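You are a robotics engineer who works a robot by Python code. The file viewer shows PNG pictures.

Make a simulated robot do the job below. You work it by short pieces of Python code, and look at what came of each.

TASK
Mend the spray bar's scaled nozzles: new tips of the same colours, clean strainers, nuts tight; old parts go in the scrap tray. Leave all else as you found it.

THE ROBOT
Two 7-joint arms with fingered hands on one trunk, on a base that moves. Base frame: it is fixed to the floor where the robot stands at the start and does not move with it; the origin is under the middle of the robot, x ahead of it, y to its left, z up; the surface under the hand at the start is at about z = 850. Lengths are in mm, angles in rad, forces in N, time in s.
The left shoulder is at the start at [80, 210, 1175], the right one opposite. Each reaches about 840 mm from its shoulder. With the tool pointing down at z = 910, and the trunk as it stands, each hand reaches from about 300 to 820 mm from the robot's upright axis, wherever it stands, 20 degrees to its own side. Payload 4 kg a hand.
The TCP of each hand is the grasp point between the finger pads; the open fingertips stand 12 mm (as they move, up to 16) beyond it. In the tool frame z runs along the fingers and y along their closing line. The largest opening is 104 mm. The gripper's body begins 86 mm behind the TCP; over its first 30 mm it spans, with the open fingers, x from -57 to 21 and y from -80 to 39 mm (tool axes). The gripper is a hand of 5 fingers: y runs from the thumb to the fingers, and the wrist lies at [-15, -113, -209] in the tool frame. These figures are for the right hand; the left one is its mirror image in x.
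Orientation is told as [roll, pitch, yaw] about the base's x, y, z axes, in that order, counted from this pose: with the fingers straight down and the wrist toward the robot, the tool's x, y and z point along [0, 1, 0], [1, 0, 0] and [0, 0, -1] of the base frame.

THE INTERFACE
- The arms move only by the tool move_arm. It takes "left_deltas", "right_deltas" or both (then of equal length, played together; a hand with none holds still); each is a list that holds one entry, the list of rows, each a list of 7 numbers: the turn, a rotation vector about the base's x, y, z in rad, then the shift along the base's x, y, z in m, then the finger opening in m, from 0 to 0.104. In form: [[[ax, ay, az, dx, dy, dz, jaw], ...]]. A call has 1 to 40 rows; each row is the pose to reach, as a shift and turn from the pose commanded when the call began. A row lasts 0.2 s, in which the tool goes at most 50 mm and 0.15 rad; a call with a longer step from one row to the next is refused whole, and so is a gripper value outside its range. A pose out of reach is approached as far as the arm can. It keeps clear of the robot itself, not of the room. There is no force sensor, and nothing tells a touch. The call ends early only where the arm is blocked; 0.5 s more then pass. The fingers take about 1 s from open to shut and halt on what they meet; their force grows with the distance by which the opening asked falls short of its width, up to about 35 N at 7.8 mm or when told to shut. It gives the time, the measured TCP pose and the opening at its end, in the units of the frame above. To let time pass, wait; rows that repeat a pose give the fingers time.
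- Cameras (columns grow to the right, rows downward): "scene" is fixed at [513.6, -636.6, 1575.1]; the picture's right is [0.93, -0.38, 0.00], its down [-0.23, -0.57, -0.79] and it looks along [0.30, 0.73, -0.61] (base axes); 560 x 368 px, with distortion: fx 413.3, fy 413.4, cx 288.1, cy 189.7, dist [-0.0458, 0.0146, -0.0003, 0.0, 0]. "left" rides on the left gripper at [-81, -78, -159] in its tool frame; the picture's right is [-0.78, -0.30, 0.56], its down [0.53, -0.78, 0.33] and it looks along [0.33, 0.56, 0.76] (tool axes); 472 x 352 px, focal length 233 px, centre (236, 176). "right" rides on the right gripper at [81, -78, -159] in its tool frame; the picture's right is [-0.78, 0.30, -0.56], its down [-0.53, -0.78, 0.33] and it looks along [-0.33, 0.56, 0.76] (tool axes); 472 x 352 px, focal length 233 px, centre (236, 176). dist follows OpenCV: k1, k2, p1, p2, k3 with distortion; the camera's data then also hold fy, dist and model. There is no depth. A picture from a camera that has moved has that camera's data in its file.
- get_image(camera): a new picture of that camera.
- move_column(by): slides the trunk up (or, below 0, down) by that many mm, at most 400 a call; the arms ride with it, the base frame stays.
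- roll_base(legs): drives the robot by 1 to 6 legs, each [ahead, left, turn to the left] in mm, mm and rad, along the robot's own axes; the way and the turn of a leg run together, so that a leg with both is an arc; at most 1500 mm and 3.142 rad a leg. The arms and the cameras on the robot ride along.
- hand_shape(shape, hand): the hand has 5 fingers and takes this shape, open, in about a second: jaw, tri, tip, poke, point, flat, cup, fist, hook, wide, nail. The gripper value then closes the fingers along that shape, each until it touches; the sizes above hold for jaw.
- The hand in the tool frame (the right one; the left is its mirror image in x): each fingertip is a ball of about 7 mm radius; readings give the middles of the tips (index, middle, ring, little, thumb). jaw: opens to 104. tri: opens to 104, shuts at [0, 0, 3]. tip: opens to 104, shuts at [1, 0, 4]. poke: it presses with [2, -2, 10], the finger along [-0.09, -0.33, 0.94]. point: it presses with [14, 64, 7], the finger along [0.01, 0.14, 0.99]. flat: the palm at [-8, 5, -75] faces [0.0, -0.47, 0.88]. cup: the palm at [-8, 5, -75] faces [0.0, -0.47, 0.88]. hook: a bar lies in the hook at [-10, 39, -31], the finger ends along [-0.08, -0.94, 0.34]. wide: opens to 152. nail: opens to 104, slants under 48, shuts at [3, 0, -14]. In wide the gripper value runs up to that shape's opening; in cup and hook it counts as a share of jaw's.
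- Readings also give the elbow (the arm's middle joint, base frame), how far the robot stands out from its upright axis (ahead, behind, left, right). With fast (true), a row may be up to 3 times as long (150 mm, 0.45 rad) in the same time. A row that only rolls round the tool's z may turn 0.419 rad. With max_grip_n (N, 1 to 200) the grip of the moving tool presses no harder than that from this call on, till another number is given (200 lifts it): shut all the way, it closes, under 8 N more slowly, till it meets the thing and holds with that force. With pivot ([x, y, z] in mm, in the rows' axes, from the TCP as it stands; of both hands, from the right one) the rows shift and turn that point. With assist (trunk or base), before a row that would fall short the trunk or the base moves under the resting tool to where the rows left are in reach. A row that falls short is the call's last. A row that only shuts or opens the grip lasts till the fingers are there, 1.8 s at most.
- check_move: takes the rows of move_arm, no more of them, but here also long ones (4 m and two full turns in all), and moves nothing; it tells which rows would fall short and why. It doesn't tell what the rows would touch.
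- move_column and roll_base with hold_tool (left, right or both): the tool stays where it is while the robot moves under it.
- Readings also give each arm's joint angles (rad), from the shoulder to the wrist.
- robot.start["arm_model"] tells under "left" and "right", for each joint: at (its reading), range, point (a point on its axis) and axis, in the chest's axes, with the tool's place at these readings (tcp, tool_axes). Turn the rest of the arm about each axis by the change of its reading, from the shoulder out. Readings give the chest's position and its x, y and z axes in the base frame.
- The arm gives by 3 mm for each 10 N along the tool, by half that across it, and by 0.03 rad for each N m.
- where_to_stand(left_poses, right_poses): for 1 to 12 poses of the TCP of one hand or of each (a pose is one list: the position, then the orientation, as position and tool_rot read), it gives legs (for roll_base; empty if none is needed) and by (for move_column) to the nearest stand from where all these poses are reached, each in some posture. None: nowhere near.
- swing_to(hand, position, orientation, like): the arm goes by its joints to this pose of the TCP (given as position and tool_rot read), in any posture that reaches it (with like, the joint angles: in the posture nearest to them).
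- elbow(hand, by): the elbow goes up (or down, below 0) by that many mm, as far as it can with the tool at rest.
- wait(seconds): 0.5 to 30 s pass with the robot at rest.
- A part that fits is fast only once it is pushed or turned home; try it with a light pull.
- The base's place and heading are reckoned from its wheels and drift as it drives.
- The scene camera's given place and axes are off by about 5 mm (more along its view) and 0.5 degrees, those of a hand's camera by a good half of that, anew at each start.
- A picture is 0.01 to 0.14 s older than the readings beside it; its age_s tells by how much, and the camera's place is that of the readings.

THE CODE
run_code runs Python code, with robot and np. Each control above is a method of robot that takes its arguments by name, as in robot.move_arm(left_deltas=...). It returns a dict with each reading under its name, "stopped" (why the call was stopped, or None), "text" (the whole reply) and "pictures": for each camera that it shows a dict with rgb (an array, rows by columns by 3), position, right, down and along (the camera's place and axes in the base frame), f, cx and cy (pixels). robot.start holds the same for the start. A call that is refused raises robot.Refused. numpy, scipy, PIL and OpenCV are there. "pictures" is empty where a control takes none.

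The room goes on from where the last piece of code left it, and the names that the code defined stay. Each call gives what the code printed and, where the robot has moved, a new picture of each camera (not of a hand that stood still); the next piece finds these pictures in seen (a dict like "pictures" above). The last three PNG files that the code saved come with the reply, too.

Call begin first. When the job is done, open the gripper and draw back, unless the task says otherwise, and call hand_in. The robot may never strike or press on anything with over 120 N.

Request:
begin()

```text
The code runs in /workdir/runs/start0.
time_s: 0.0
left_position: [471.6, 280.8, 1166.7]
left_tool_rot: [-0.001, 0.003, -0.001]
left_opening: 104.0
left_shape: jaw
left_fingertips: [[-6.2, 58.1, 2.8], [10.8, 59.0, 4.0], [28.1, 59.6, 0.4], [42.0, 56.7, -18.6], [0.0, -59.0, 1.8]]
left_joint angles: [0.881, 1.491, -0.623, 1.765, 1.148, -2.014, 0.538]
left_elbow: [259.4, 447.8, 1134.6]
right_position: [574.5, -140.4, 1085.1]
right_tool_rot: [0.0, 0.002, 0.0]
right_opening: 103.6
right_shape: jaw
right_fingertips: [[6.1, 57.8, 2.9], [-11.7, 59.3, 4.2], [-28.2, 59.3, 0.1], [-43.4, 57.5, -18.9], [-0.6, -59.8, 1.9]]
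right_joint angles: [-0.412, 1.143, 0.372, 1.552, -0.45, -1.939, -0.185]
right_elbow: [320.3, -96.1, 1035.6]
trunk travel left (down, up): [-550.0, 290.0]
robot x, y, heading: [-1.3, 1.5, -0.002]
stands out: [651.0, 270.0, 525.0, 294.0]
chest position: [4.0, 1.5, 1174.3]
chest axes: [[1.0, 0.0, -0.0029], [0.0, 1.0, -0.001], [0.0029, 0.001, 1.0]]
at 0 s; pictures: scene, right, left
```

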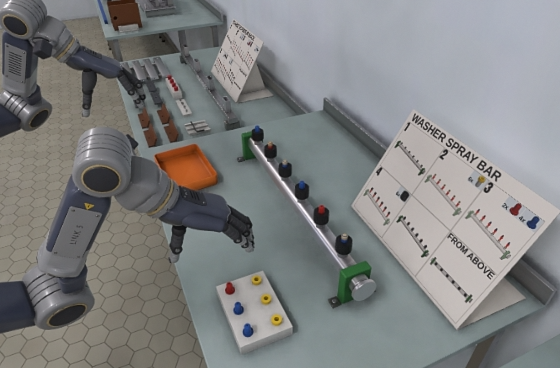

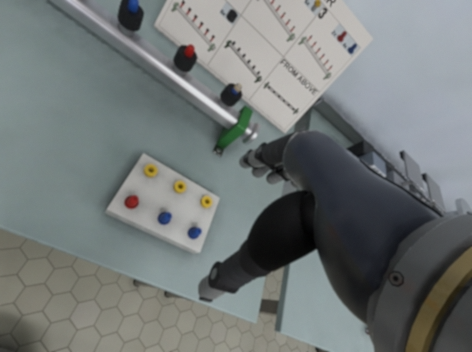

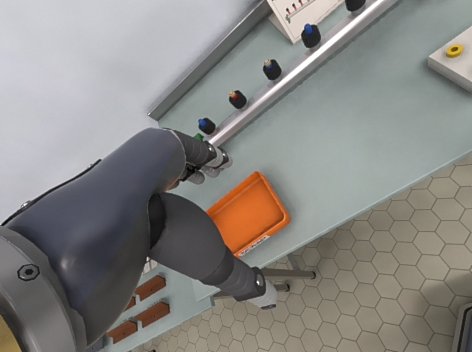

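```python
from PIL import Image
import cv2
print(robot.start.keys())
P=robot.start['pictures']
for k,v in P.items():
    print(k,{a:b for a,b in v.items() if a!='rgb'})
def up(p,box,s,name):
    im=Image.fromarray(p['rgb'] if isinstance(p,dict) else p).crop(box)
    im=im.resize((int(im.width*s),int(im.height*s)),Image.LANCZOS); im.save(name)
up(P['scene'],(340,100,560,340),4.5,'a.png')
up(P['scene'],(200,110,390,360),4.5,'b.png')
up(P['right'],(80,0,380,270),4,'c.png')
print(robot.start['arm_model'])
```

```text
dict_keys(['stopped', 'text', 'time_s', 'left_position', 'left_tool_rot', 'left_opening', 'left_shape', 'left_fingertips', 'left_joint angles', 'left_elbow', 'right_position', 'right_tool_rot', 'right_opening', 'right_shape', 'right_fingertips', 'right_joint angles', 'right_elbow', 'trunk travel left (down, up)', 'robot x, y, heading', 'stands out', 'chest position', 'chest axes', 'pictures', 'arm_model'])
scene {'position': array([ 513.6, -636.6, 1575.1]), 'right': array([ 0.927, -0.375,  0.   ]), 'down': array([-0.2299, -0.5683, -0.7901]), 'along': array([ 0.2963,  0.7324, -0.613 ]), 'f': 413.3, 'cx': 288.1, 'cy': 189.7, 'fy': 413.4, 'dist': array([-0.0458,  0.0146, -0.0003,  0.    ,  0.    ]), 'model': 'radial', 'age_s': 0.023}
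right {'position': array([ 496.9,  -58.5, 1243.3]), 'right': array([ 0.295 , -0.776 ,  0.5575]), 'down': array([-0.7768, -0.5345, -0.3329]), 'along': array([ 0.5563, -0.3349, -0.7605]), 'f': 232.9, 'cx': 236.0, 'cy': 176.0, 'age_s': 0.022}
left {'position': array([ 392.5,  199.5, 1324.8]), 'right': array([-0.2958, -0.7771, -0.5555]), 'down': array([-0.7775,  0.5337, -0.3326]), 'along': array([ 0.5549,  0.3336, -0.7621]), 'f': 232.9, 'cx': 236.0, 'cy': 176.0, 'age_s': 0.035}
{'left': {'at': [0.88191, 1.49034, -0.62238, 1.76505, 1.14843, -2.01446, 0.53791], 'range': [[-1.8675, 1.8675], [-1.15192, 2.16421], [-2.56563, 2.56563], [0.03491, 2.56563], [-2.86234, 2.86234], [-2.00713, 2.00713], [-3.00197, 3.00197]], 'point': [[76.4, 208.7, 70.5], [76.6, 208.8, 0.5], [133.6, 278.1, -6.5], [257.0, 446.1, -39.0], [277.0, 387.7, 37.2], [349.9, 293.2, 202.6], [392.3, 293.2, 146.9]], 'axis': [[-0.0029, -0.001, 1.0], [0.772, -0.6356, 0.0016], [-0.6338, -0.7696, 0.0777], [0.5992, -0.552, -0.5799], [-0.3575, 0.4636, -0.8107], [-0.4077, -0.8585, -0.3111], [-0.6054, -0.0009, 0.796]], 'slides': [False, False, False, False, False, False, False], 'tcp': [464.3, 278.4, -6.1], 'tool_axes': [[-0.0001, 1.0, 0.001], [1.0, 0.0001, 0.0044], [0.0044, 0.001, -1.0]]}, 'right': {'at': [-0.41172, 1.14406, 0.37228, 1.5523, -0.45029, -1.93871, -0.18588], 'range': [[-1.8675, 1.8675], [-1.15192, 2.16421], [-2.56563, 2.56563], [0.03491, 2.56563], [-2.86234, 2.86234], [-2.00713, 2.00713], [-3.00197, 3.00197]], 'point': [[76.4, -211.3, 70.1], [76.6, -211.2, 0.1], [151.8, -178.4, -36.9], [317.3, -98.2, -140.2], [349.9, -122.2, -50.9], [454.3, -157.5, 120.8], [496.7, -157.5, 65.1]], 'axis': [[0.0029, 0.001, -1.0], [0.4001, -0.9165, 0.0002], [0.8354, 0.3647, -0.4111], [0.2357, -0.9136, -0.3314], [0.5118, -0.1732, 0.8415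], [-0.1474, -0.9827, -0.1126], [0.6057, 0.0003, -0.7957]], 'slides': [False, False, False, False, False, False, False], 'tcp': [568.8, -142.4, -87.9], 'tool_axes': [[0.0003, 1.0, 0.0007], [1.0, -0.0004, 0.0048], [0.0048, 0.0007, -1.0]]}}
at 0 s; pictures: a.png, b.png, c.png
```

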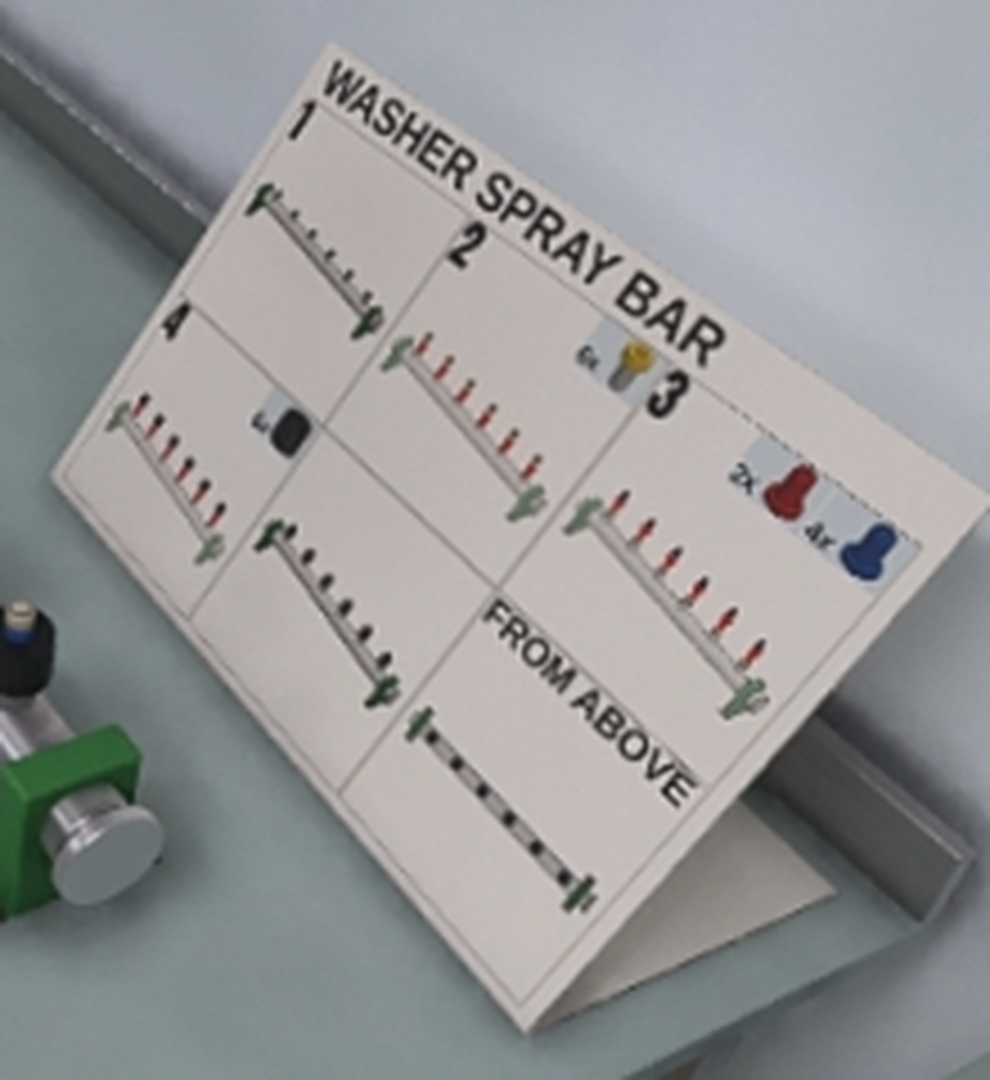

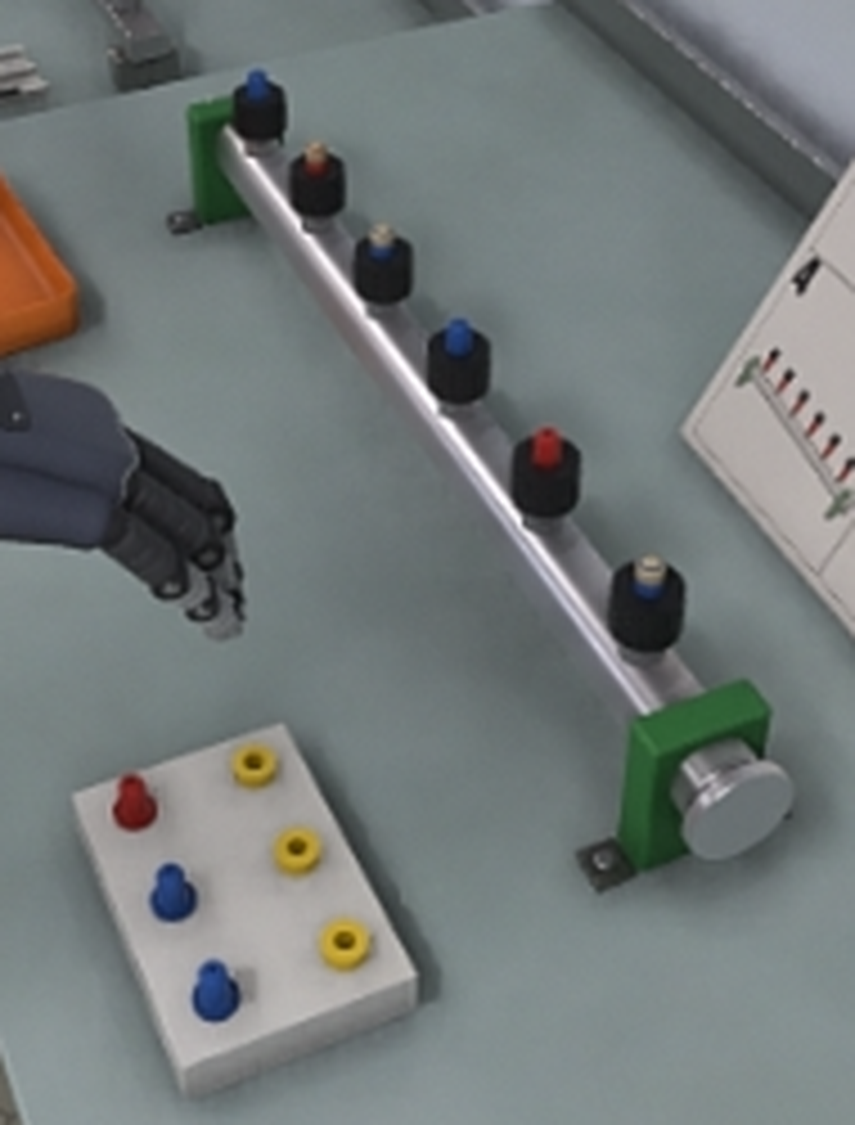

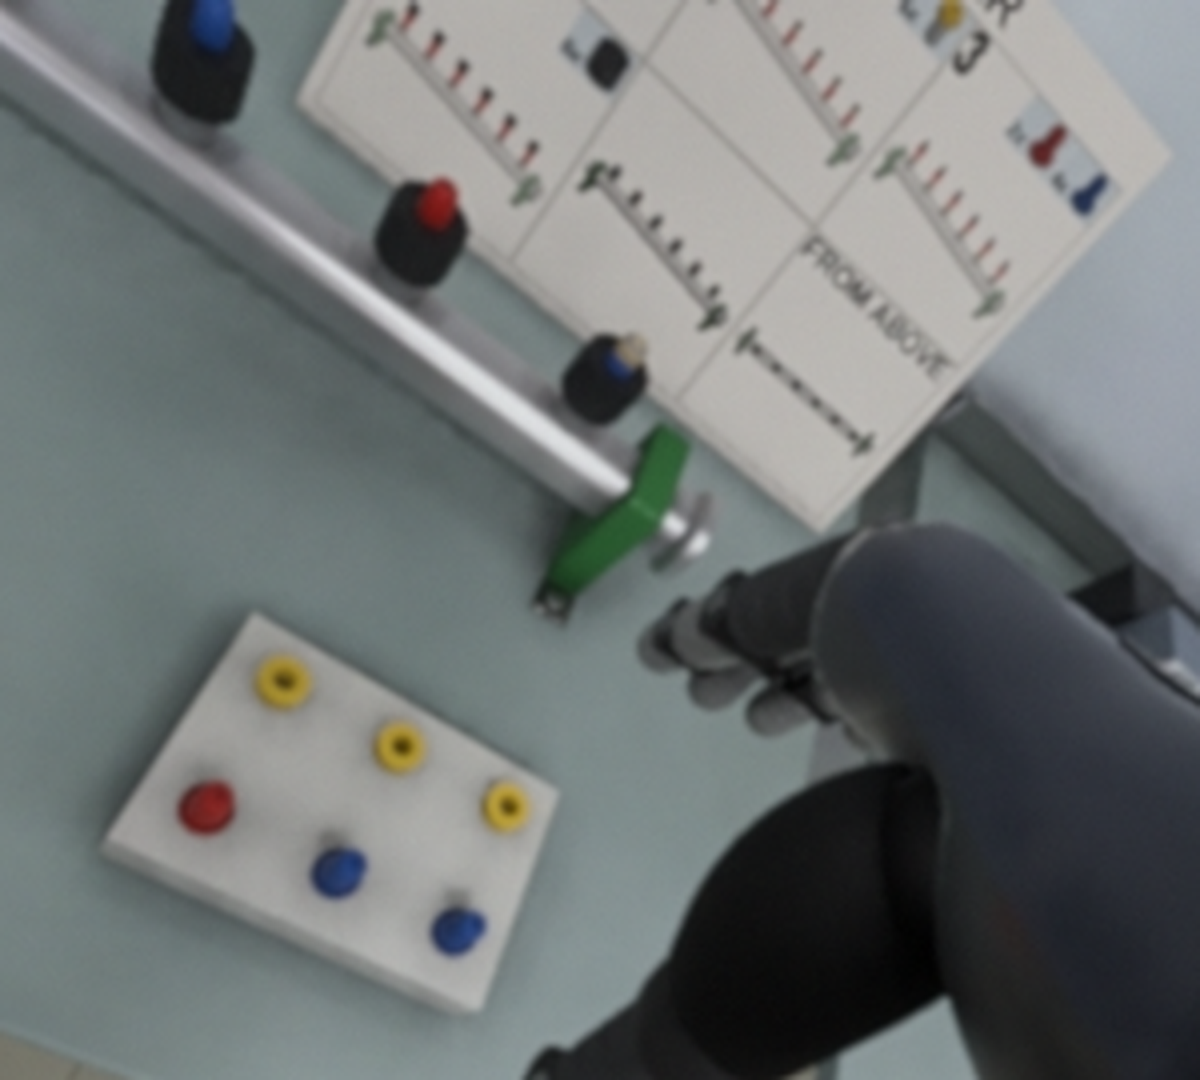

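```python
from scipy.spatial.transform import Rotation as Rot
np.set_printoptions(precision=2,suppress=True,linewidth=150)
def ray(p,u,v):
    if 'dist' in p and p.get('dist') is not None:
        K=np.array([[p['f'],0,p['cx']],[0,p.get('fy',p['f']),p['cy']],[0,0,1]])
        x,y=cv2.undistortPoints(np.array([[[u,v]]],float),K,np.array(p['dist'],float))[0,0]
    else:
        x=(u-p['cx'])/p['f']; y=(v-p['cy'])/p['f']
    d=np.array(p['along'])+x*np.array(p['right'])+y*np.array(p['down'])
    return np.array(p['position'],float),d/np.linalg.norm(d)
def proj(p,X):
    d=np.array(X,float)-np.array(p['position'])
    z=d@p['along']; x=d@p['right']/z; y=d@p['down']/z
    if 'dist' in p and p.get('dist') is not None:
        k1,k2,p1,p2,k3=p['dist']; r2=x*x+y*y; s=1+k1*r2+k2*r2*r2+k3*r2**3
        x,y=x*s+2*p1*x*y+p2*(r2+2*x*x), y*s+p1*(r2+2*y*y)+2*p2*x*y
    return np.array([p['cx']+p['f']*x,p['cy']+p.get('fy',p['f'])*y])
def tri(*obs):
    A=np.zeros((3,3));b=np.zeros(3);rs=[]
    for p,u,v in obs:
        o,d=ray(p,u,v);M=np.eye(3)-np.outer(d,d);A+=M;b+=M@o;rs.append((o,M))
    X=np.linalg.solve(A,b)
    return X,np.array([np.linalg.norm(M@(X-o)) for o,M in rs])
def onz(p,u,v,z):
    o,d=ray(p,u,v);return o+d*(z-o[2])/d[2]
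S=P['scene'];R=P['right'];L=P['left']
def sb(x,y): return (S,200+x/4.5-.5,110+y/4.5-.5)
def rc(x,y): return (R,80+x/4-.5,y/4-.5)
print('n6',tri(sb(650,566),rc(633,348)))
print('n5',tri(sb(547,435),rc(441,188)))
print('st1',tri(sb(255,762),rc(284,680)))
print('st2',tri(sb(297,848),rc(401,746)))
print('st3',tri(sb(345,941),rc(508,806)))
print('red',tri(sb(132,780),rc(222,797)))
print('b1',tri(sb(172,870),rc(356,860)))
print('b2',tri(sb(213,967),rc(477,923)))
print('blk',tri(sb(283,725),rc(254,612)),tri(sb(417,975),rc(559,794)),tri(sb(182,1070),rc(483,1005)))
print('bolt',tri(sb(603,860),rc(553,605)))
up(L,(170,0,472,280),4,'a.png')
```

```text
n6 (array([ 848.27, -114.32,  984.94]), array([0.65, 0.65]))
n5 (array([843.74, -15.28, 986.72]), array([0.54, 0.54]))
st1 (array([670.2 , -72.38, 884.64]), array([2.73, 2.73]))
st2 (array([ 672.33, -126.43,  883.75]), array([2.92, 2.92]))
st3 (array([ 674.89, -180.91,  883.31]), array([2.67, 2.67]))
red (array([610.55, -75.72, 901.68]), array([2.64, 2.64]))
b1 (array([ 614.13, -128.8 ,  899.27]), array([3.2, 3.2]))
b2 (array([ 615.58, -183.09,  899.5 ]), array([2.89, 2.89]))
blk (array([692.7 , -48.42, 876.84]), array([3.4, 3.4])) (array([ 698.58, -204.19,  876.  ]), array([1.94, 1.94])) (array([ 593.73, -208.7 ,  874.59]), array([4.33, 4.33]))
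bolt (array([ 807.43, -167.64,  855.92]), array([0.7, 0.7]))
at 0 s; pictures: a.png
```

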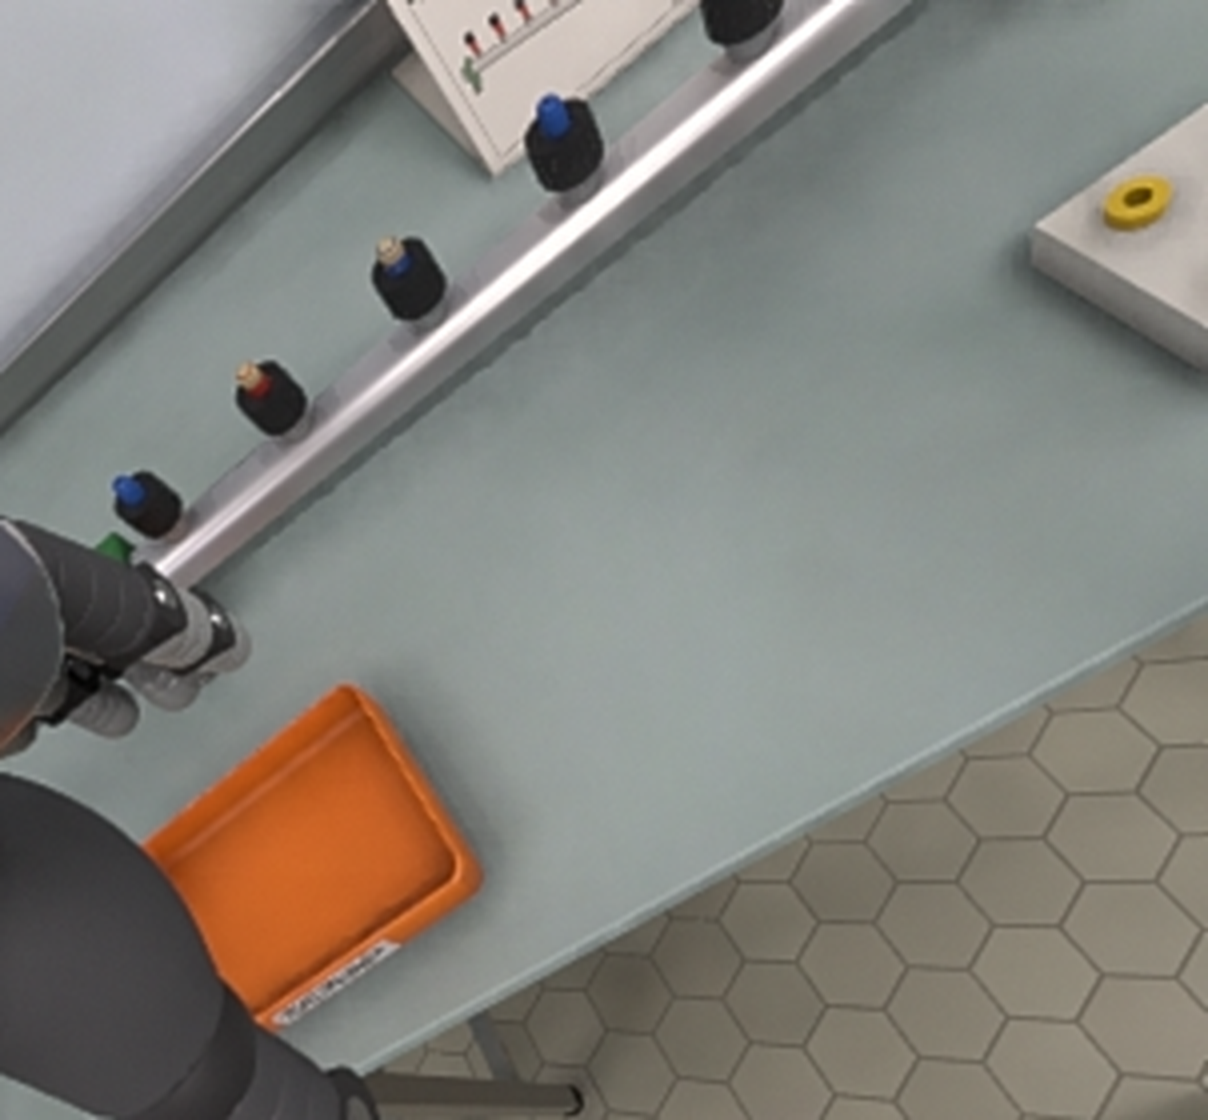

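```python
def lc(x,y): return (L,170+x/4-.5,y/4-.5)
print('n1',tri(sb(257,77),lc(123,485)))
print('n2',tri(sb(316,150),lc(247,372)))
print('n3',tri(sb(382,232),lc(388,247)))
print('n4',tri(sb(459,326),lc(550,103)))
print('st1',tri(sb(255,762),lc(1138,196)),tri(rc(284,680),lc(1138,196)))
print('tray corner',tri(sb(78,290),lc(348,686)))
for uv in [(196,144),(217,175),(166,189),(155,155)]:
    print('tray',onz(S,*uv,880))
for uv in [(480,1020),(1200,603)]:
    print('edge',onz(*lc(*uv),850))
for uv in [(178,262),(208,366),(125,92)]:
    print('edge',onz(S,*uv,850))
for uv in [(351,207),(457,329),(525,298)]:
    print('board',onz(S,*uv,850))
print('board top',tri((S,340+990/4.5,100+497/4.5),rc(1170,153)))
print(robot.start['text'])
```

```text
n1 (array([827.68, 379.97, 988.68]), array([3.84, 3.84]))
n2 (array([832.62, 281.42, 988.74]), array([4.26, 4.26]))
n3 (array([836.61, 182.81, 988.81]), array([3.9, 3.9]))
n4 (array([840.6 ,  82.83, 989.47]), array([3.22, 3.22]))
st1 (array([669.84, -73.89, 886.41]), array([2.73, 2.73])) (array([670.4 , -71.45, 890.3 ]), array([0.04, 0.04]))
tray corner (array([688.05, 337.12, 884.36]), array([2.92, 2.92]))
tray [665.26 526.47 880.  ]
tray [685.68 334.65 880.  ]
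tray [538.31 323.16 880.  ]
tray [533.55 510.5  880.  ]
edge [499.09 358.26 850.  ]
edge [519.99  12.69 850.  ]
edge [521.12  70.21 850.  ]
edge [ 525.65 -209.9   850.  ]
edge [ 482.78 1100.47  850.  ]
board [993.83  94.49 850.  ]
board [1007.65 -321.64  850.  ]
board [1196.21 -317.53  850.  ]
board top (array([1152.76, -317.61, 1113.05]), array([0.68, 0.68]))
time_s: 0.0
left_position: [471.6, 280.8, 1166.7]
left_tool_rot: [-0.001, 0.003, -0.001]
left_opening: 104.0
left_shape: jaw
left_fingertips: [[-6.2, 58.1, 2.8], [10.8, 59.0, 4.0], [28.1, 59.6, 0.4], [42.0, 56.7, -18.6], [0.0, -59.0, 1.8]]
left_joint angles: [0.881, 1.491, -0.623, 1.765, 1.148, -2.014, 0.538]
left_elbow: [259.4, 447.8, 1134.6]
right_position: [574.5, -140.4, 1085.1]
right_tool_rot: [0.0, 0.002, 0.0]
right_opening: 103.6
right_shape: jaw
right_fingertips: [[6.1, 57.8, 2.9], [-11.7, 59.3, 4.2], [-28.2, 59.3, 0.1], [-43.4, 57.5, -18.9], [-0.6, -59.8, 1.9]]
right_joint angles: [-0.412, 1.143, 0.372, 1.552, -0.45, -1.939, -0.185]
right_elbow: [320.3, -96.1, 1035.6]
trunk travel left (down, up): [-550.0, 290.0]
robot x, y, heading: [-1.3, 1.5, -0.002]
stands out: [651.0, 270.0, 525.0, 294.0]
chest position: [4.0, 1.5, 1174.3]
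chest axes: [[1.0, 0.0, -0.0029], [0.0, 1.0, -0.001], [0.0029, 0.001, 1.0]]
at 0 s; pictures: none, as the robot has not moved
```

```python
import time
AM=robot.start['arm_model']
R0=np.array([[0,1,0],[1,0,0],[0,0,-1]],float).T
def rpy2R(r): return Rot.from_euler('xyz',r).as_matrix()@R0
def R2rpy(Rm): return Rot.from_matrix(Rm@R0.T).as_euler('xyz')
def rod(a,t):
    K=np.array([[0,-a[2],a[1]],[a[2],0,-a[0]],[-a[1],a[0],0]]);return np.eye(3)+np.sin(t)*K+(1-np.cos(t))*K@K
def fk(h,q):
    m=AM[h];Rm=np.eye(3);t=np.zeros(3);pts=[];axs=[]
    for i in range(7):
        a=np.array(m['axis'][i]);a=a/np.linalg.norm(a);p=np.array(m['point'][i])
        pts.append(Rm@p+t);axs.append(Rm@a)
        Ri=rod(a,q[i]-m['at'][i]);t=Rm@(p-Ri@p)+t;Rm=Rm@Ri
    return Rm@np.array(m['tcp'])+t,Rm@np.array(m['tool_axes']).T,np.array(pts),np.array(axs)
def ik(h,pos,Rt,q0,it=60):
    q=np.array(q0,float);rg=np.array(AM[h]['range']);mid=rg.mean(1);half=(rg[:,1]-rg[:,0])/2
    for k in range(it):
        p,Rm,pts,axs=fk(h,q)
        e=np.r_[(pos-p)/300,Rot.from_matrix(Rt@Rm.T).as_rotvec()]
        if np.linalg.norm(e)<1e-3 and k>8: break
        J=np.r_[np.cross(axs,p-pts).T/300,axs.T]
        Jp=J.T@np.linalg.inv(J@J.T+1e-3*np.eye(6))
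        g=-0.3*((q-mid)/half)**5*(k<it-15)
        dq=Jp@e+(np.eye(7)-Jp@J)@g
        dq*=min(1,0.3/np.abs(dq).max())
        q=np.clip(q+dq,rg[:,0]+.03,rg[:,1]-.03)
    return q,np.linalg.norm(e)
def yawrange(h,pos):
    q0,e=ik(h,pos,rpy2R([0,0,0]),AM[h]['at'],100)
    if e>5e-3: return None
    out=[]
    for s in(-1,1):
        q=q0;y=0
        while abs(y)<3.3:
            q2,e=ik(h,pos,rpy2R([0,0,y+s*.2]),q,30)
            if e>5e-3:break
            q=q2;y+=s*.2
        out.append(round(y,1))
    return out
t0=time.time()
for ch in (1175,1300,1420):
    print('chest',ch)
    for x in (450,550,620,680):
        print(x,[ (y,yawrange('left',np.array([x,y,965-ch]))) for y in (-100,50,200,350)])
print(time.time()-t0)
```

```text
chest 1175
450 [(-100, [-2.8, 1.4]), (50, [-3.0, 1.8]), (200, [-3.0, 2.0]), (350, [-2.4, 2.4])]
550 [(-100, [-2.2, 1.2]), (50, [-2.4, 1.6]), (200, [-2.2, 2.0]), (350, [-1.8, 2.2])]
620 [(-100, [-1.6, 0.8]), (50, [-1.8, 1.6]), (200, [-1.8, 1.8]), (350, [-1.4, 2.0])]
680 [(-100, [-1.0, 0.4]), (50, [-1.2, 1.0]), (200, [-1.2, 1.4]), (350, [-0.8, 1.6])]
chest 1300
450 [(-100, [-3.0, 1.8]), (50, [-3.4, 0.6]), (200, [-3.4, 1.0]), (350, [-3.2, 3.4])]
550 [(-100, [-2.0, 1.2]), (50, [-2.4, 2.0]), (200, [-2.6, 1.2]), (350, [-2.0, 2.8])]
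620 [(-100, [-1.4, 0.6]), (50, [-1.6, 1.4]), (200, [-1.6, 1.8]), (350, [-1.2, 2.0])]
680 [(-100, [-0.8, 0.2]), (50, [-1.2, 1.0]), (200, [-1.0, 1.4]), (350, [-0.8, 1.4])]
chest 1420
450 [(-100, [-2.4, 1.4]), (50, [-3.4, 2.6]), (200, [-3.4, 3.2]), (350, [-2.8, 3.4])]
550 [(-100, [-1.6, 0.8]), (50, [-2.0, 1.6]), (200, [-2.0, 2.2]), (350, [-1.4, 2.2])]
620 [(-100, [-1.0, 0.2]), (50, [-1.4, 1.0]), (200, [-1.2, 1.4]), (350, [-0.8, 1.6])]
680 [(-100, None), (50, [-0.8, 0.6]), (200, [-0.8, 1.0]), (350, [-0.4, 1.0])]
11.63861346244812
at 0 s; pictures: none, as the robot has not moved
```

```python
last=dict(robot.start)
cmd={h:[np.array(robot.start[h+'_position'],float),rpy2R([0,0,0]),0.104] for h in('left','right')}
def pose(h): return np.array(last[h+'_position'],float),rpy2R(last[h+'_tool_rot'])
def upd(r,quiet=False):
    global last
    last=dict(last);last.update(r)
    if r.get('stopped'): print('STOPPED:',r['stopped'])
    return r
def sync(h=None):
    for k in ([h] if h else ['left','right']):
        p,Rm=pose(k);cmd[k][0]=p;cmd[k][1]=Rm
def show(h):
    print(h,np.array(last[h+'_position']),'rot',np.round(last[h+'_tool_rot'],3).tolist(),'open',last[h+'_opening'],'q',np.round(last[h+'_joint angles'],2).tolist(),'t',last['time_s'])
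def mkrows(h,wps,step=30,astep=0.12):
    p0,Rc0,j0=cmd[h];rows=[];p,Rm,j=p0,Rc0,j0;abss=[]
    for w in wps:
        p1=p if w[0] is None else np.array(w[0],float)
        R1=Rm if w[1] is None else (rpy2R(w[1]) if np.ndim(w[1])==1 else w[1])
        j1=j if len(w)<3 or w[2] is None else w[2]/1000
        rv=Rot.from_matrix(R1@Rm.T).as_rotvec()
        n=max(1,int(np.ceil(max(np.linalg.norm(p1-p)/step,np.linalg.norm(rv)/astep)-1e-9)))
        for i in range(1,n+1):
            abss.append((p+(p1-p)*i/n,Rot.from_rotvec(rv*i/n).as_matrix()@Rm,j1))
        p,Rm,j=p1,R1,j1
    return abss
def torows(h,ab):
    p0,Rc0,_=cmd[h]
    return [[*map(float,Rot.from_matrix(Rm@Rc0.T).as_rotvec()),*map(float,(p-p0)/1000),float(j)] for p,Rm,j in ab]
def path(h,wps,step=30,astep=0.12,**kw):
    ab=mkrows(h,wps,step,astep)
    while ab:
        ch,ab=ab[:40],ab[40:]
        r=upd(robot.move_arm(**{h+'_deltas':[torows(h,ch)]},**kw))
        cmd[h]=list(ch[-1])
        p,Rm=pose(h)
        if r.get('stopped'):
            print(r['text'][:600]);sync(h);return r
    e=p-cmd[h][0];ea=Rot.from_matrix(Rm@cmd[h][1].T).as_rotvec()
    if np.linalg.norm(e)>2.5 or np.linalg.norm(ea)>.02: print('  off',e,np.round(ea,3).tolist())
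    return r
def go(h,p=None,r=None,j=None,**kw): return path(h,[(p,r,j)],**kw)
def chk(h,wps):
    ab=mkrows(h,wps,100,0.3)
    return robot.check_move(**{h+'_deltas':[torows(h,ab)]})['text']
def pic(c):
    r=robot.get_image(camera=c);return r['pictures'][c]
r=upd(robot.move_column(by=80));print(r['text']);sync()
r=go('left',[440,280,1240],[0,0.6,0]);print(r['text'])
```

```text
time_s: 1.5
left_position: [472.0, 281.1, 1244.1]
left_tool_rot: [-0.001, 0.005, -0.001]
left_opening: 104.0
left_shape: jaw
left_fingertips: [[-6.2, 58.1, 2.8], [10.8, 59.0, 4.0], [28.1, 59.6, 0.4], [42.0, 56.7, -18.6], [0.0, -59.0, 1.8]]
left_joint angles: [0.881, 1.489, -0.623, 1.763, 1.148, -2.014, 0.538]
left_elbow: [259.5, 446.9, 1212.3]
right_position: [576.3, -140.4, 1162.9]
right_tool_rot: [0.0, 0.002, 0.0]
right_opening: 103.6
right_shape: jaw
right_fingertips: [[6.1, 57.8, 2.9], [-11.7, 59.3, 4.2], [-28.2, 59.3, 0.1], [-43.4, 57.5, -18.9], [-0.6, -59.8, 1.9]]
right_joint angles: [-0.41, 1.143, 0.37, 1.552, -0.449, -1.939, -0.185]
right_elbow: [318.6, -99.1, 1112.2]
trunk travel left (down, up): [-630.0, 210.0]
robot x, y, heading: [-1.3, 1.5, -0.002]
stands out: [652.0, 270.0, 525.0, 294.0]
chest position: [4.2, 1.0, 1255.2]
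chest axes: [[1.0, 0.0, -0.003], [0.0, 1.0, -0.0011], [0.003, 0.0011, 1.0]]
  off [ 9.8 -1.   2.5] [0.001, -0.23, -0.0]
time_s: 3.5
left_position: [449.8, 279.0, 1242.5]
left_tool_rot: [0.001, 0.37, 0.0]
left_opening: 104.0
left_shape: jaw
left_fingertips: [[-6.2, 58.1, 2.8], [10.8, 59.0, 4.0], [28.1, 59.6, 0.4], [42.0, 56.7, -18.6], [0.0, -59.0, 1.8]]
left_joint angles: [0.934, 1.756, -0.908, 1.494, 1.552, -2.012, 0.581]
left_elbow: [244.0, 457.5, 1301.4]
left hand out of reach, approached as far as the arm can: row 4 (row 4: the arm would meet the robot's body; short by 5.0 mm and 0.105 rad)
right_position: [575.8, -140.0, 1163.2]
right_tool_rot: [0.0, 0.002, 0.0]
right_opening: 103.6
right_shape: jaw
right_fingertips: [[6.1, 57.8, 2.9], [-11.7, 59.3, 4.2], [-28.2, 59.3, 0.1], [-43.4, 57.5, -18.9], [-0.6, -59.8, 1.9]]
right_joint angles: [-0.412, 1.143, 0.37, 1.552, -0.45, -1.939, -0.185]
right_elbow: [318.2, -95.8, 1114.4]
left joints allow a turn about the tool's z of: [1.222, 0.0]
trunk travel left (down, up): [-630.0, 210.0]
robot x, y, heading: [-1.3, 1.5, -0.002]
stands out: [651.0, 270.0, 531.0, 294.0]
chest position: [3.9, 0.9, 1255.2]
chest axes: [[1.0, 0.0, -0.0027], [0.0, 1.0, -0.001], [0.0027, 0.001, 1.0]]
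at 4 s; pictures: scene, right, left
```

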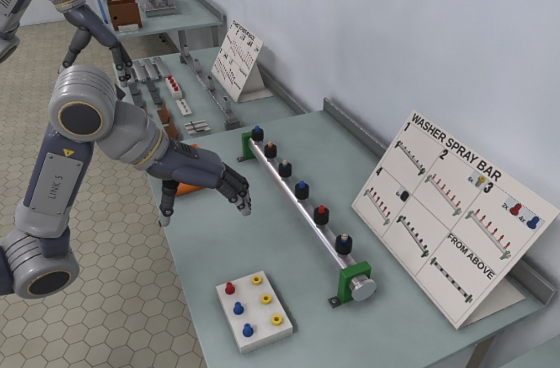

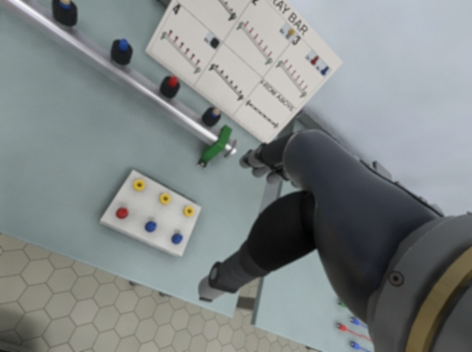

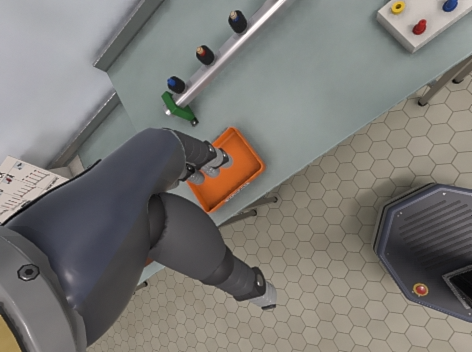

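```python
sync()
p=seen['left']
for z in (0,150,300):
    print(z,[onz(p,*uv,z) for uv in [(385,206),(436,183),(374,248),(410,300)]])
print([onz(p,*uv,0) for uv in [(423,102),(459,79),(252,214),(275,200)]])
print('old', onz(*lc(578,1100),0))
up(p,(200,0,472,352),3,'a.png')
```

```text
0 [array([227.26,  83.84,   0.  ]), array([ 217.55, -158.44,    0.  ]), array([ 66.6 , 245.01,   0.  ]), array([-214.41,  241.85,    0.  ])]
150 [array([249.11,  95.9 , 150.  ]), array([ 240.42, -120.79,  150.  ]), array([105.42, 240.04, 150.  ]), array([-145.91,  237.22,  150.  ])]
300 [array([270.96, 107.96, 300.  ]), array([263.3 , -83.14, 300.  ]), array([144.24, 235.08, 300.  ]), array([-77.4 , 232.59, 300.  ])]
[array([ 580.82, -332.77,    0.  ]), array([ 584.32, -497.77,    0.  ]), array([543.06, 749.89,   0.  ]), array([543.84, 570.85,   0.  ])]
old [547.04 563.38   0.  ]
at 4 s; pictures: a.png
```

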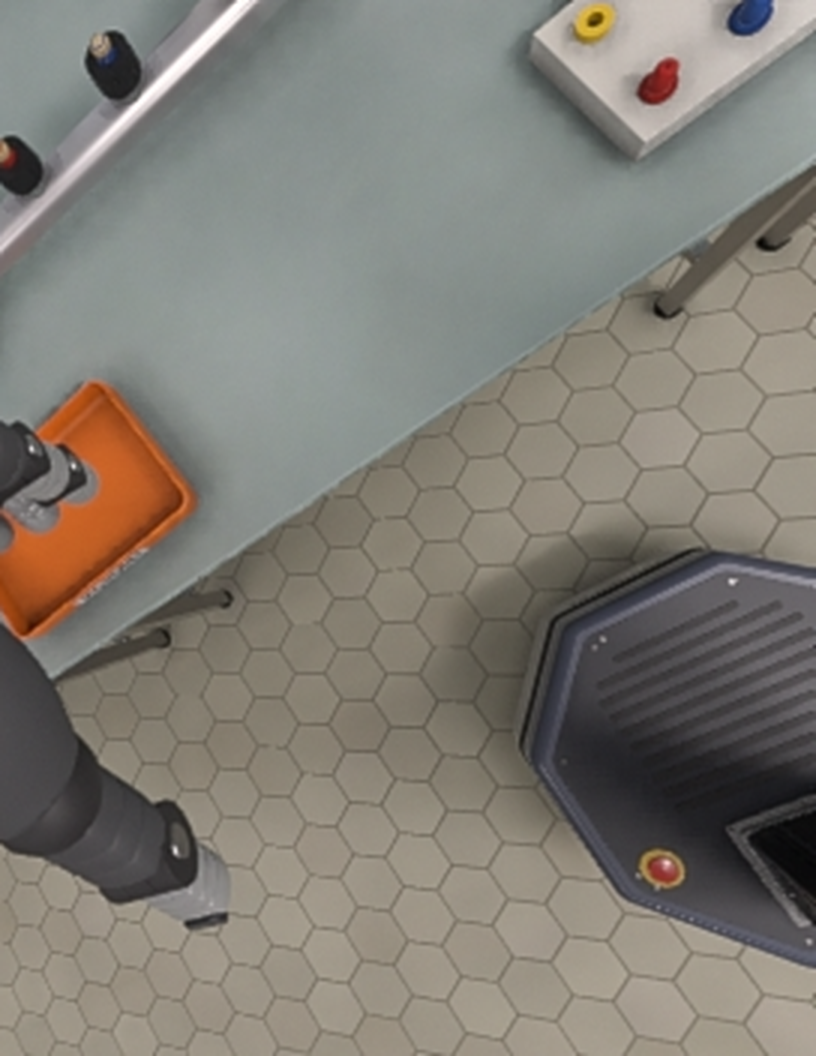

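```python
go('left',[480,280,1200],[0,0,0])
r=upd(robot.roll_base(legs=[[220,60,0]]));print(r['text']);sync()
```

```text
time_s: 7.1
left_position: [702.0, 344.4, 1199.7]
left_tool_rot: [0.0, 0.008, -0.002]
left_opening: 104.0
left_shape: jaw
left_fingertips: [[-6.2, 58.1, 2.8], [10.8, 59.0, 4.0], [28.1, 59.6, 0.4], [42.0, 56.7, -18.6], [0.0, -59.0, 1.8]]
left_joint angles: [1.141, 1.648, -1.0, 1.822, 1.384, -1.6, 0.642]
left_elbow: [410.3, 552.8, 1266.1]
right_position: [798.3, -76.6, 1162.4]
right_tool_rot: [0.0, 0.004, 0.0]
right_opening: 103.6
right_shape: jaw
right_fingertips: [[6.1, 57.8, 2.9], [-11.7, 59.3, 4.2], [-28.2, 59.3, 0.1], [-43.4, 57.5, -18.9], [-0.6, -59.8, 1.9]]
right_joint angles: [-0.41, 1.15, 0.368, 1.546, -0.45, -1.941, -0.185]
right_elbow: [541.6, -35.2, 1113.6]
trunk travel left (down, up): [-628.0, 212.0]
robot x, y, heading: [222.1, 61.5, -0.002]
stands out: [653.0, 270.0, 562.0, 293.0]
chest position: [226.3, 65.5, 1252.9]
chest axes: [[1.0, 0.0009, -0.0037], [-0.0009, 1.0, -0.0014], [0.0037, 0.0014, 1.0]]
at 7 s; pictures: scene, right, left
```

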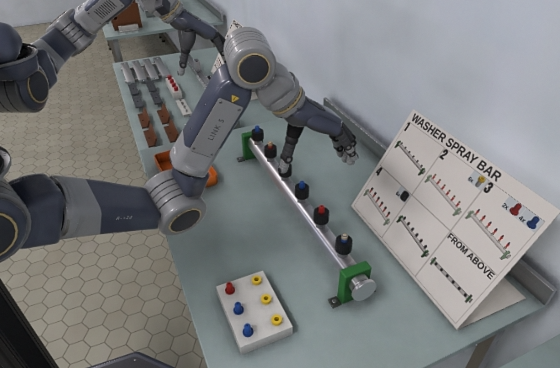

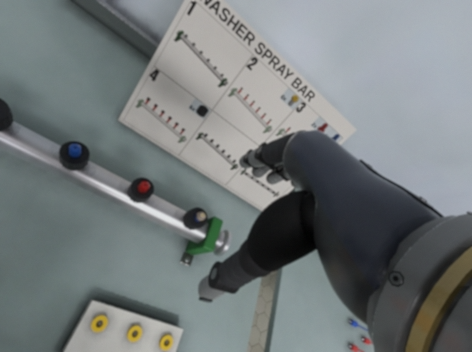

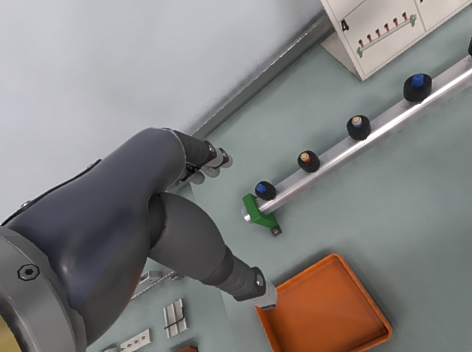

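```python
go('right',[660,-330,1120],[0,0,0])
V=[]
go('left',[790,290,1040],[0,0,0]);show('left');V.append(pic('left'))
up(V[-1],(172,0,472,352),3.5,'a.png')
go('left',[830,180,1040],[0,0,0]);show('left');V.append(pic('left'))
up(V[-1],(172,0,472,352),3.5,'b.png')
```

```text
off [-3.3 -2.7  2.1] [0.0, 0.002, 0.0]
left [ 790.3  288.2 1041.5] rot [0.004, -0.003, -0.002] open 104.0 q [0.89, 1.38, -1.4, 1.66, 0.95, -1.28, 0.76] t 12.7
left [ 830.2  179.2 1039.8] rot [0.008, -0.001, -0.003] open 104.0 q [0.52, 1.4, -1.4, 1.46, 0.87, -1.33, 0.93] t 14.1
at 14 s; pictures: scene, right, left, a.png, b.png
```

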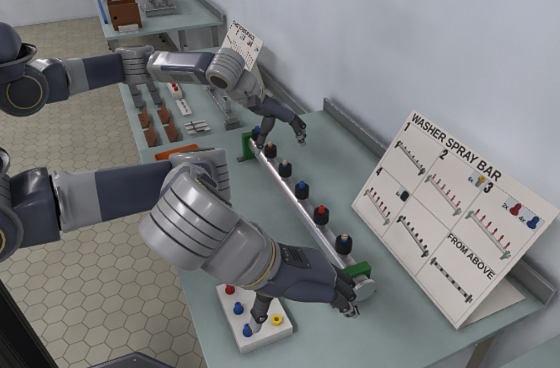

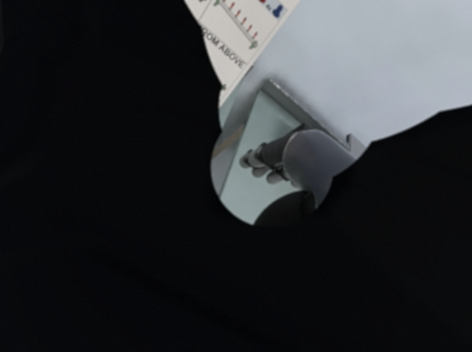

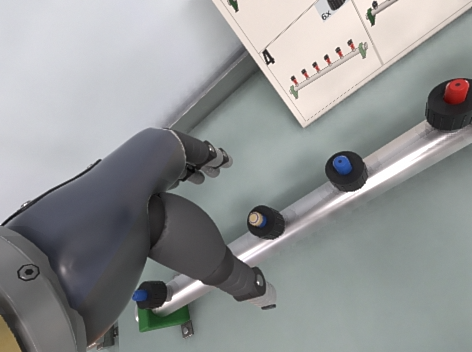

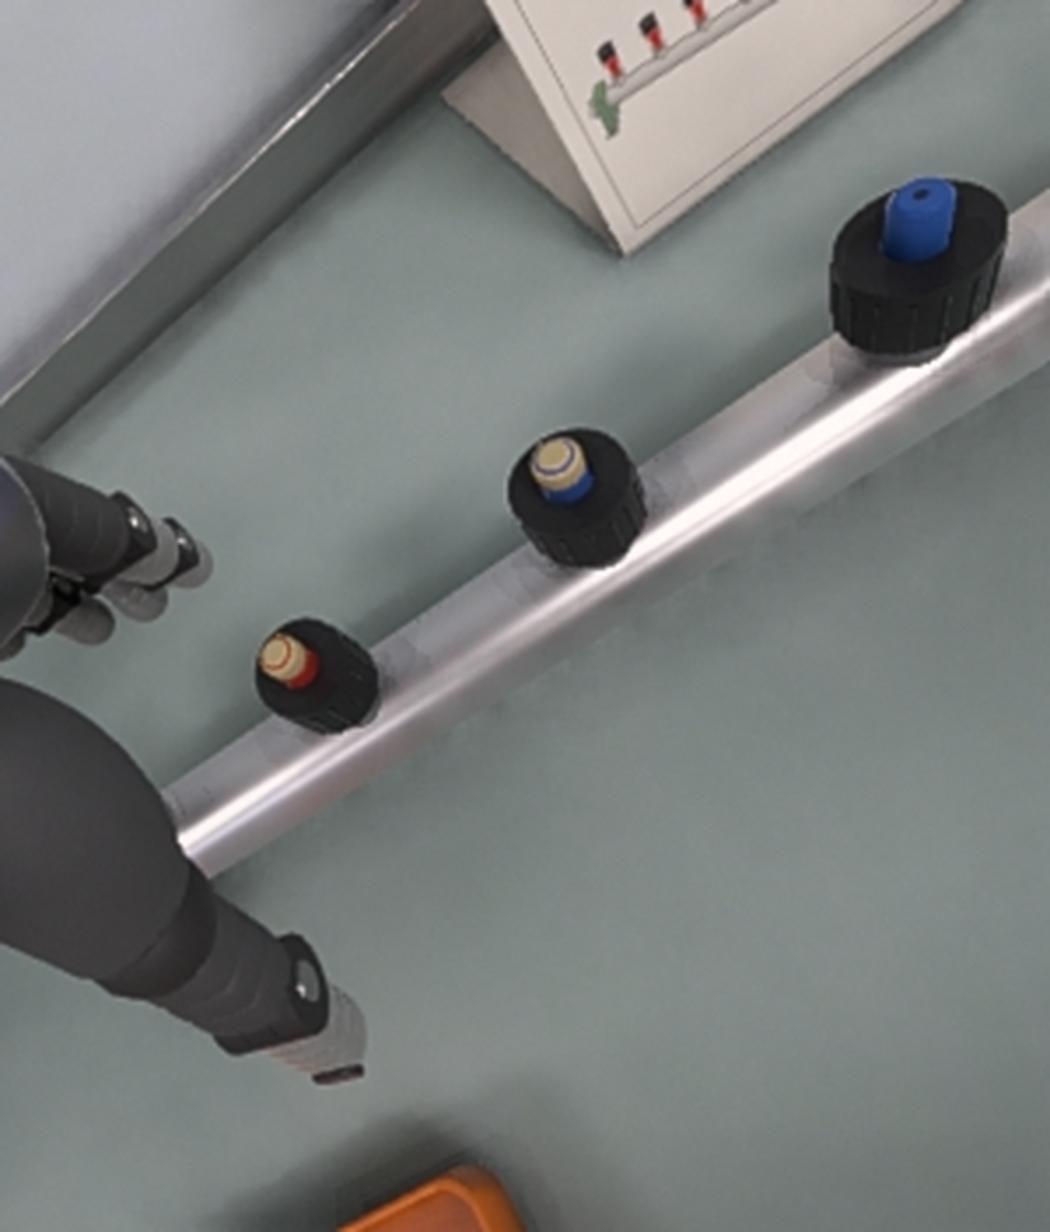

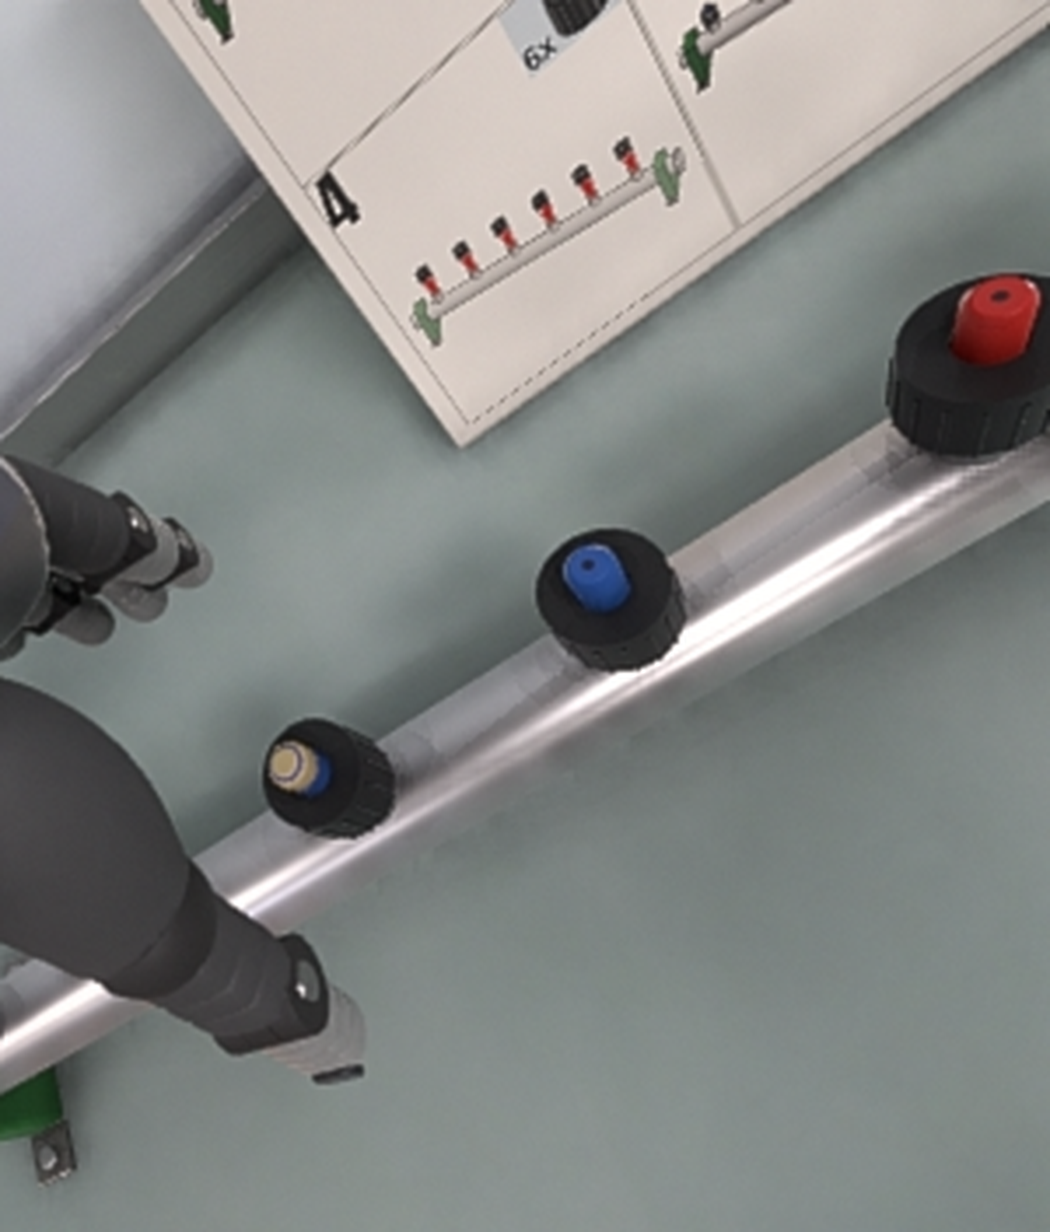

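```python
def snap(h):
    r=robot.get_image(camera=h);upd(r);p=dict(r['pictures'][h]);p['tp'],p['tR']=pose(h) if h!='scene' else (None,None);p['h']=h;return p
V=[]
for pos,yaw in [([830,180,1040],0),([830,100,1040],-0.6),([800,130,1040],-1.1),([820,280,1040],-1.0),([830,290,1030],-0.4),([830,290,1030],0.3),([820,280,1040],1.0),([800,200,1040],1.2),([830,180,1030],0.6),([760,200,1030],0.0)]:
    r=go('left',pos,[0,0,yaw]);robot.wait(seconds=0.5);V.append(snap('left'));show('left')
def mont(ims,cols,name):
    w=max(i.shape[1] for i in ims);hh=max(i.shape[0] for i in ims);rows=(len(ims)+cols-1)//cols
    M=np.zeros((rows*hh,cols*w,3),np.uint8)
    for k,i in enumerate(ims): M[k//cols*hh:k//cols*hh+i.shape[0],k%cols*w:k%cols*w+i.shape[1]]=i
    Image.fromarray(M).save(name)
mont([v['rgb'] for v in V],4,'a.png')
```

```text
left [ 831.1  179.8 1040.7] rot [0.004, -0.001, -0.002] open 104.0 q [0.53, 1.4, -1.4, 1.46, 0.87, -1.32, 0.93] t 15.2
left [ 828.7   98.7 1039.3] rot [0.005, -0.005, -0.602] open 104.0 q [0.42, 1.4, -1.35, 1.33, 1.17, -1.11, 0.29] t 17.3
left [ 798.9  128.7 1040.2] rot [0.0, -0.008, -1.098] open 104.0 q [0.53, 1.33, -1.25, 1.28, 1.51, -1.2, -0.44] t 19.3
left [ 819.8  279.9 1040.7] rot [0.003, -0.008, -0.998] open 104.0 q [0.77, 1.32, -1.19, 1.17, 1.6, -1.3, -0.71] t 21.5
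left [ 829.7  289.  1031.4] rot [-0.004, -0.01, -0.397] open 104.0 q [0.85, 1.32, -1.32, 1.41, 1.22, -1.11, 0.11] t 23.4
left [ 829.1  289.1 1030. ] rot [-0.002, -0.003, 0.306] open 104.0 q [0.73, 1.37, -1.4, 1.5, 0.8, -1.39, 1.05] t 25.5
left [ 819.5  279.8 1039.7] rot [0.005, 0.001, 1.005] open 104.0 q [0.46, 1.4, -1.35, 1.32, 0.69, -1.86, 1.67] t 27.7
  off [ 0.4 -2.6 -1.3] [0.004, 0.001, 0.001]
left [ 800.4  197.4 1038.7] rot [0.002, -0.003, 1.201] open 104.0 q [0.21, 1.47, -1.43, 1.19, 0.84, -2.0, 2.01] t 29.3
left [ 829.2  179.5 1029.5] rot [0.004, -0.007, 0.599] open 104.0 q [0.33, 1.5, -1.53, 1.34, 0.84, -1.6, 1.58] t 31.2
  off [-3.1 -0.9  1.4] [-0.002, -0.008, -0.002]
left [ 756.9  199.1 1031.4] rot [-0.002, -0.008, -0.002] open 104.0 q [0.73, 1.48, -1.56, 1.79, 0.9, -1.3, 1.13] t 33.1
at 34 s; pictures: scene, left, a.png
```

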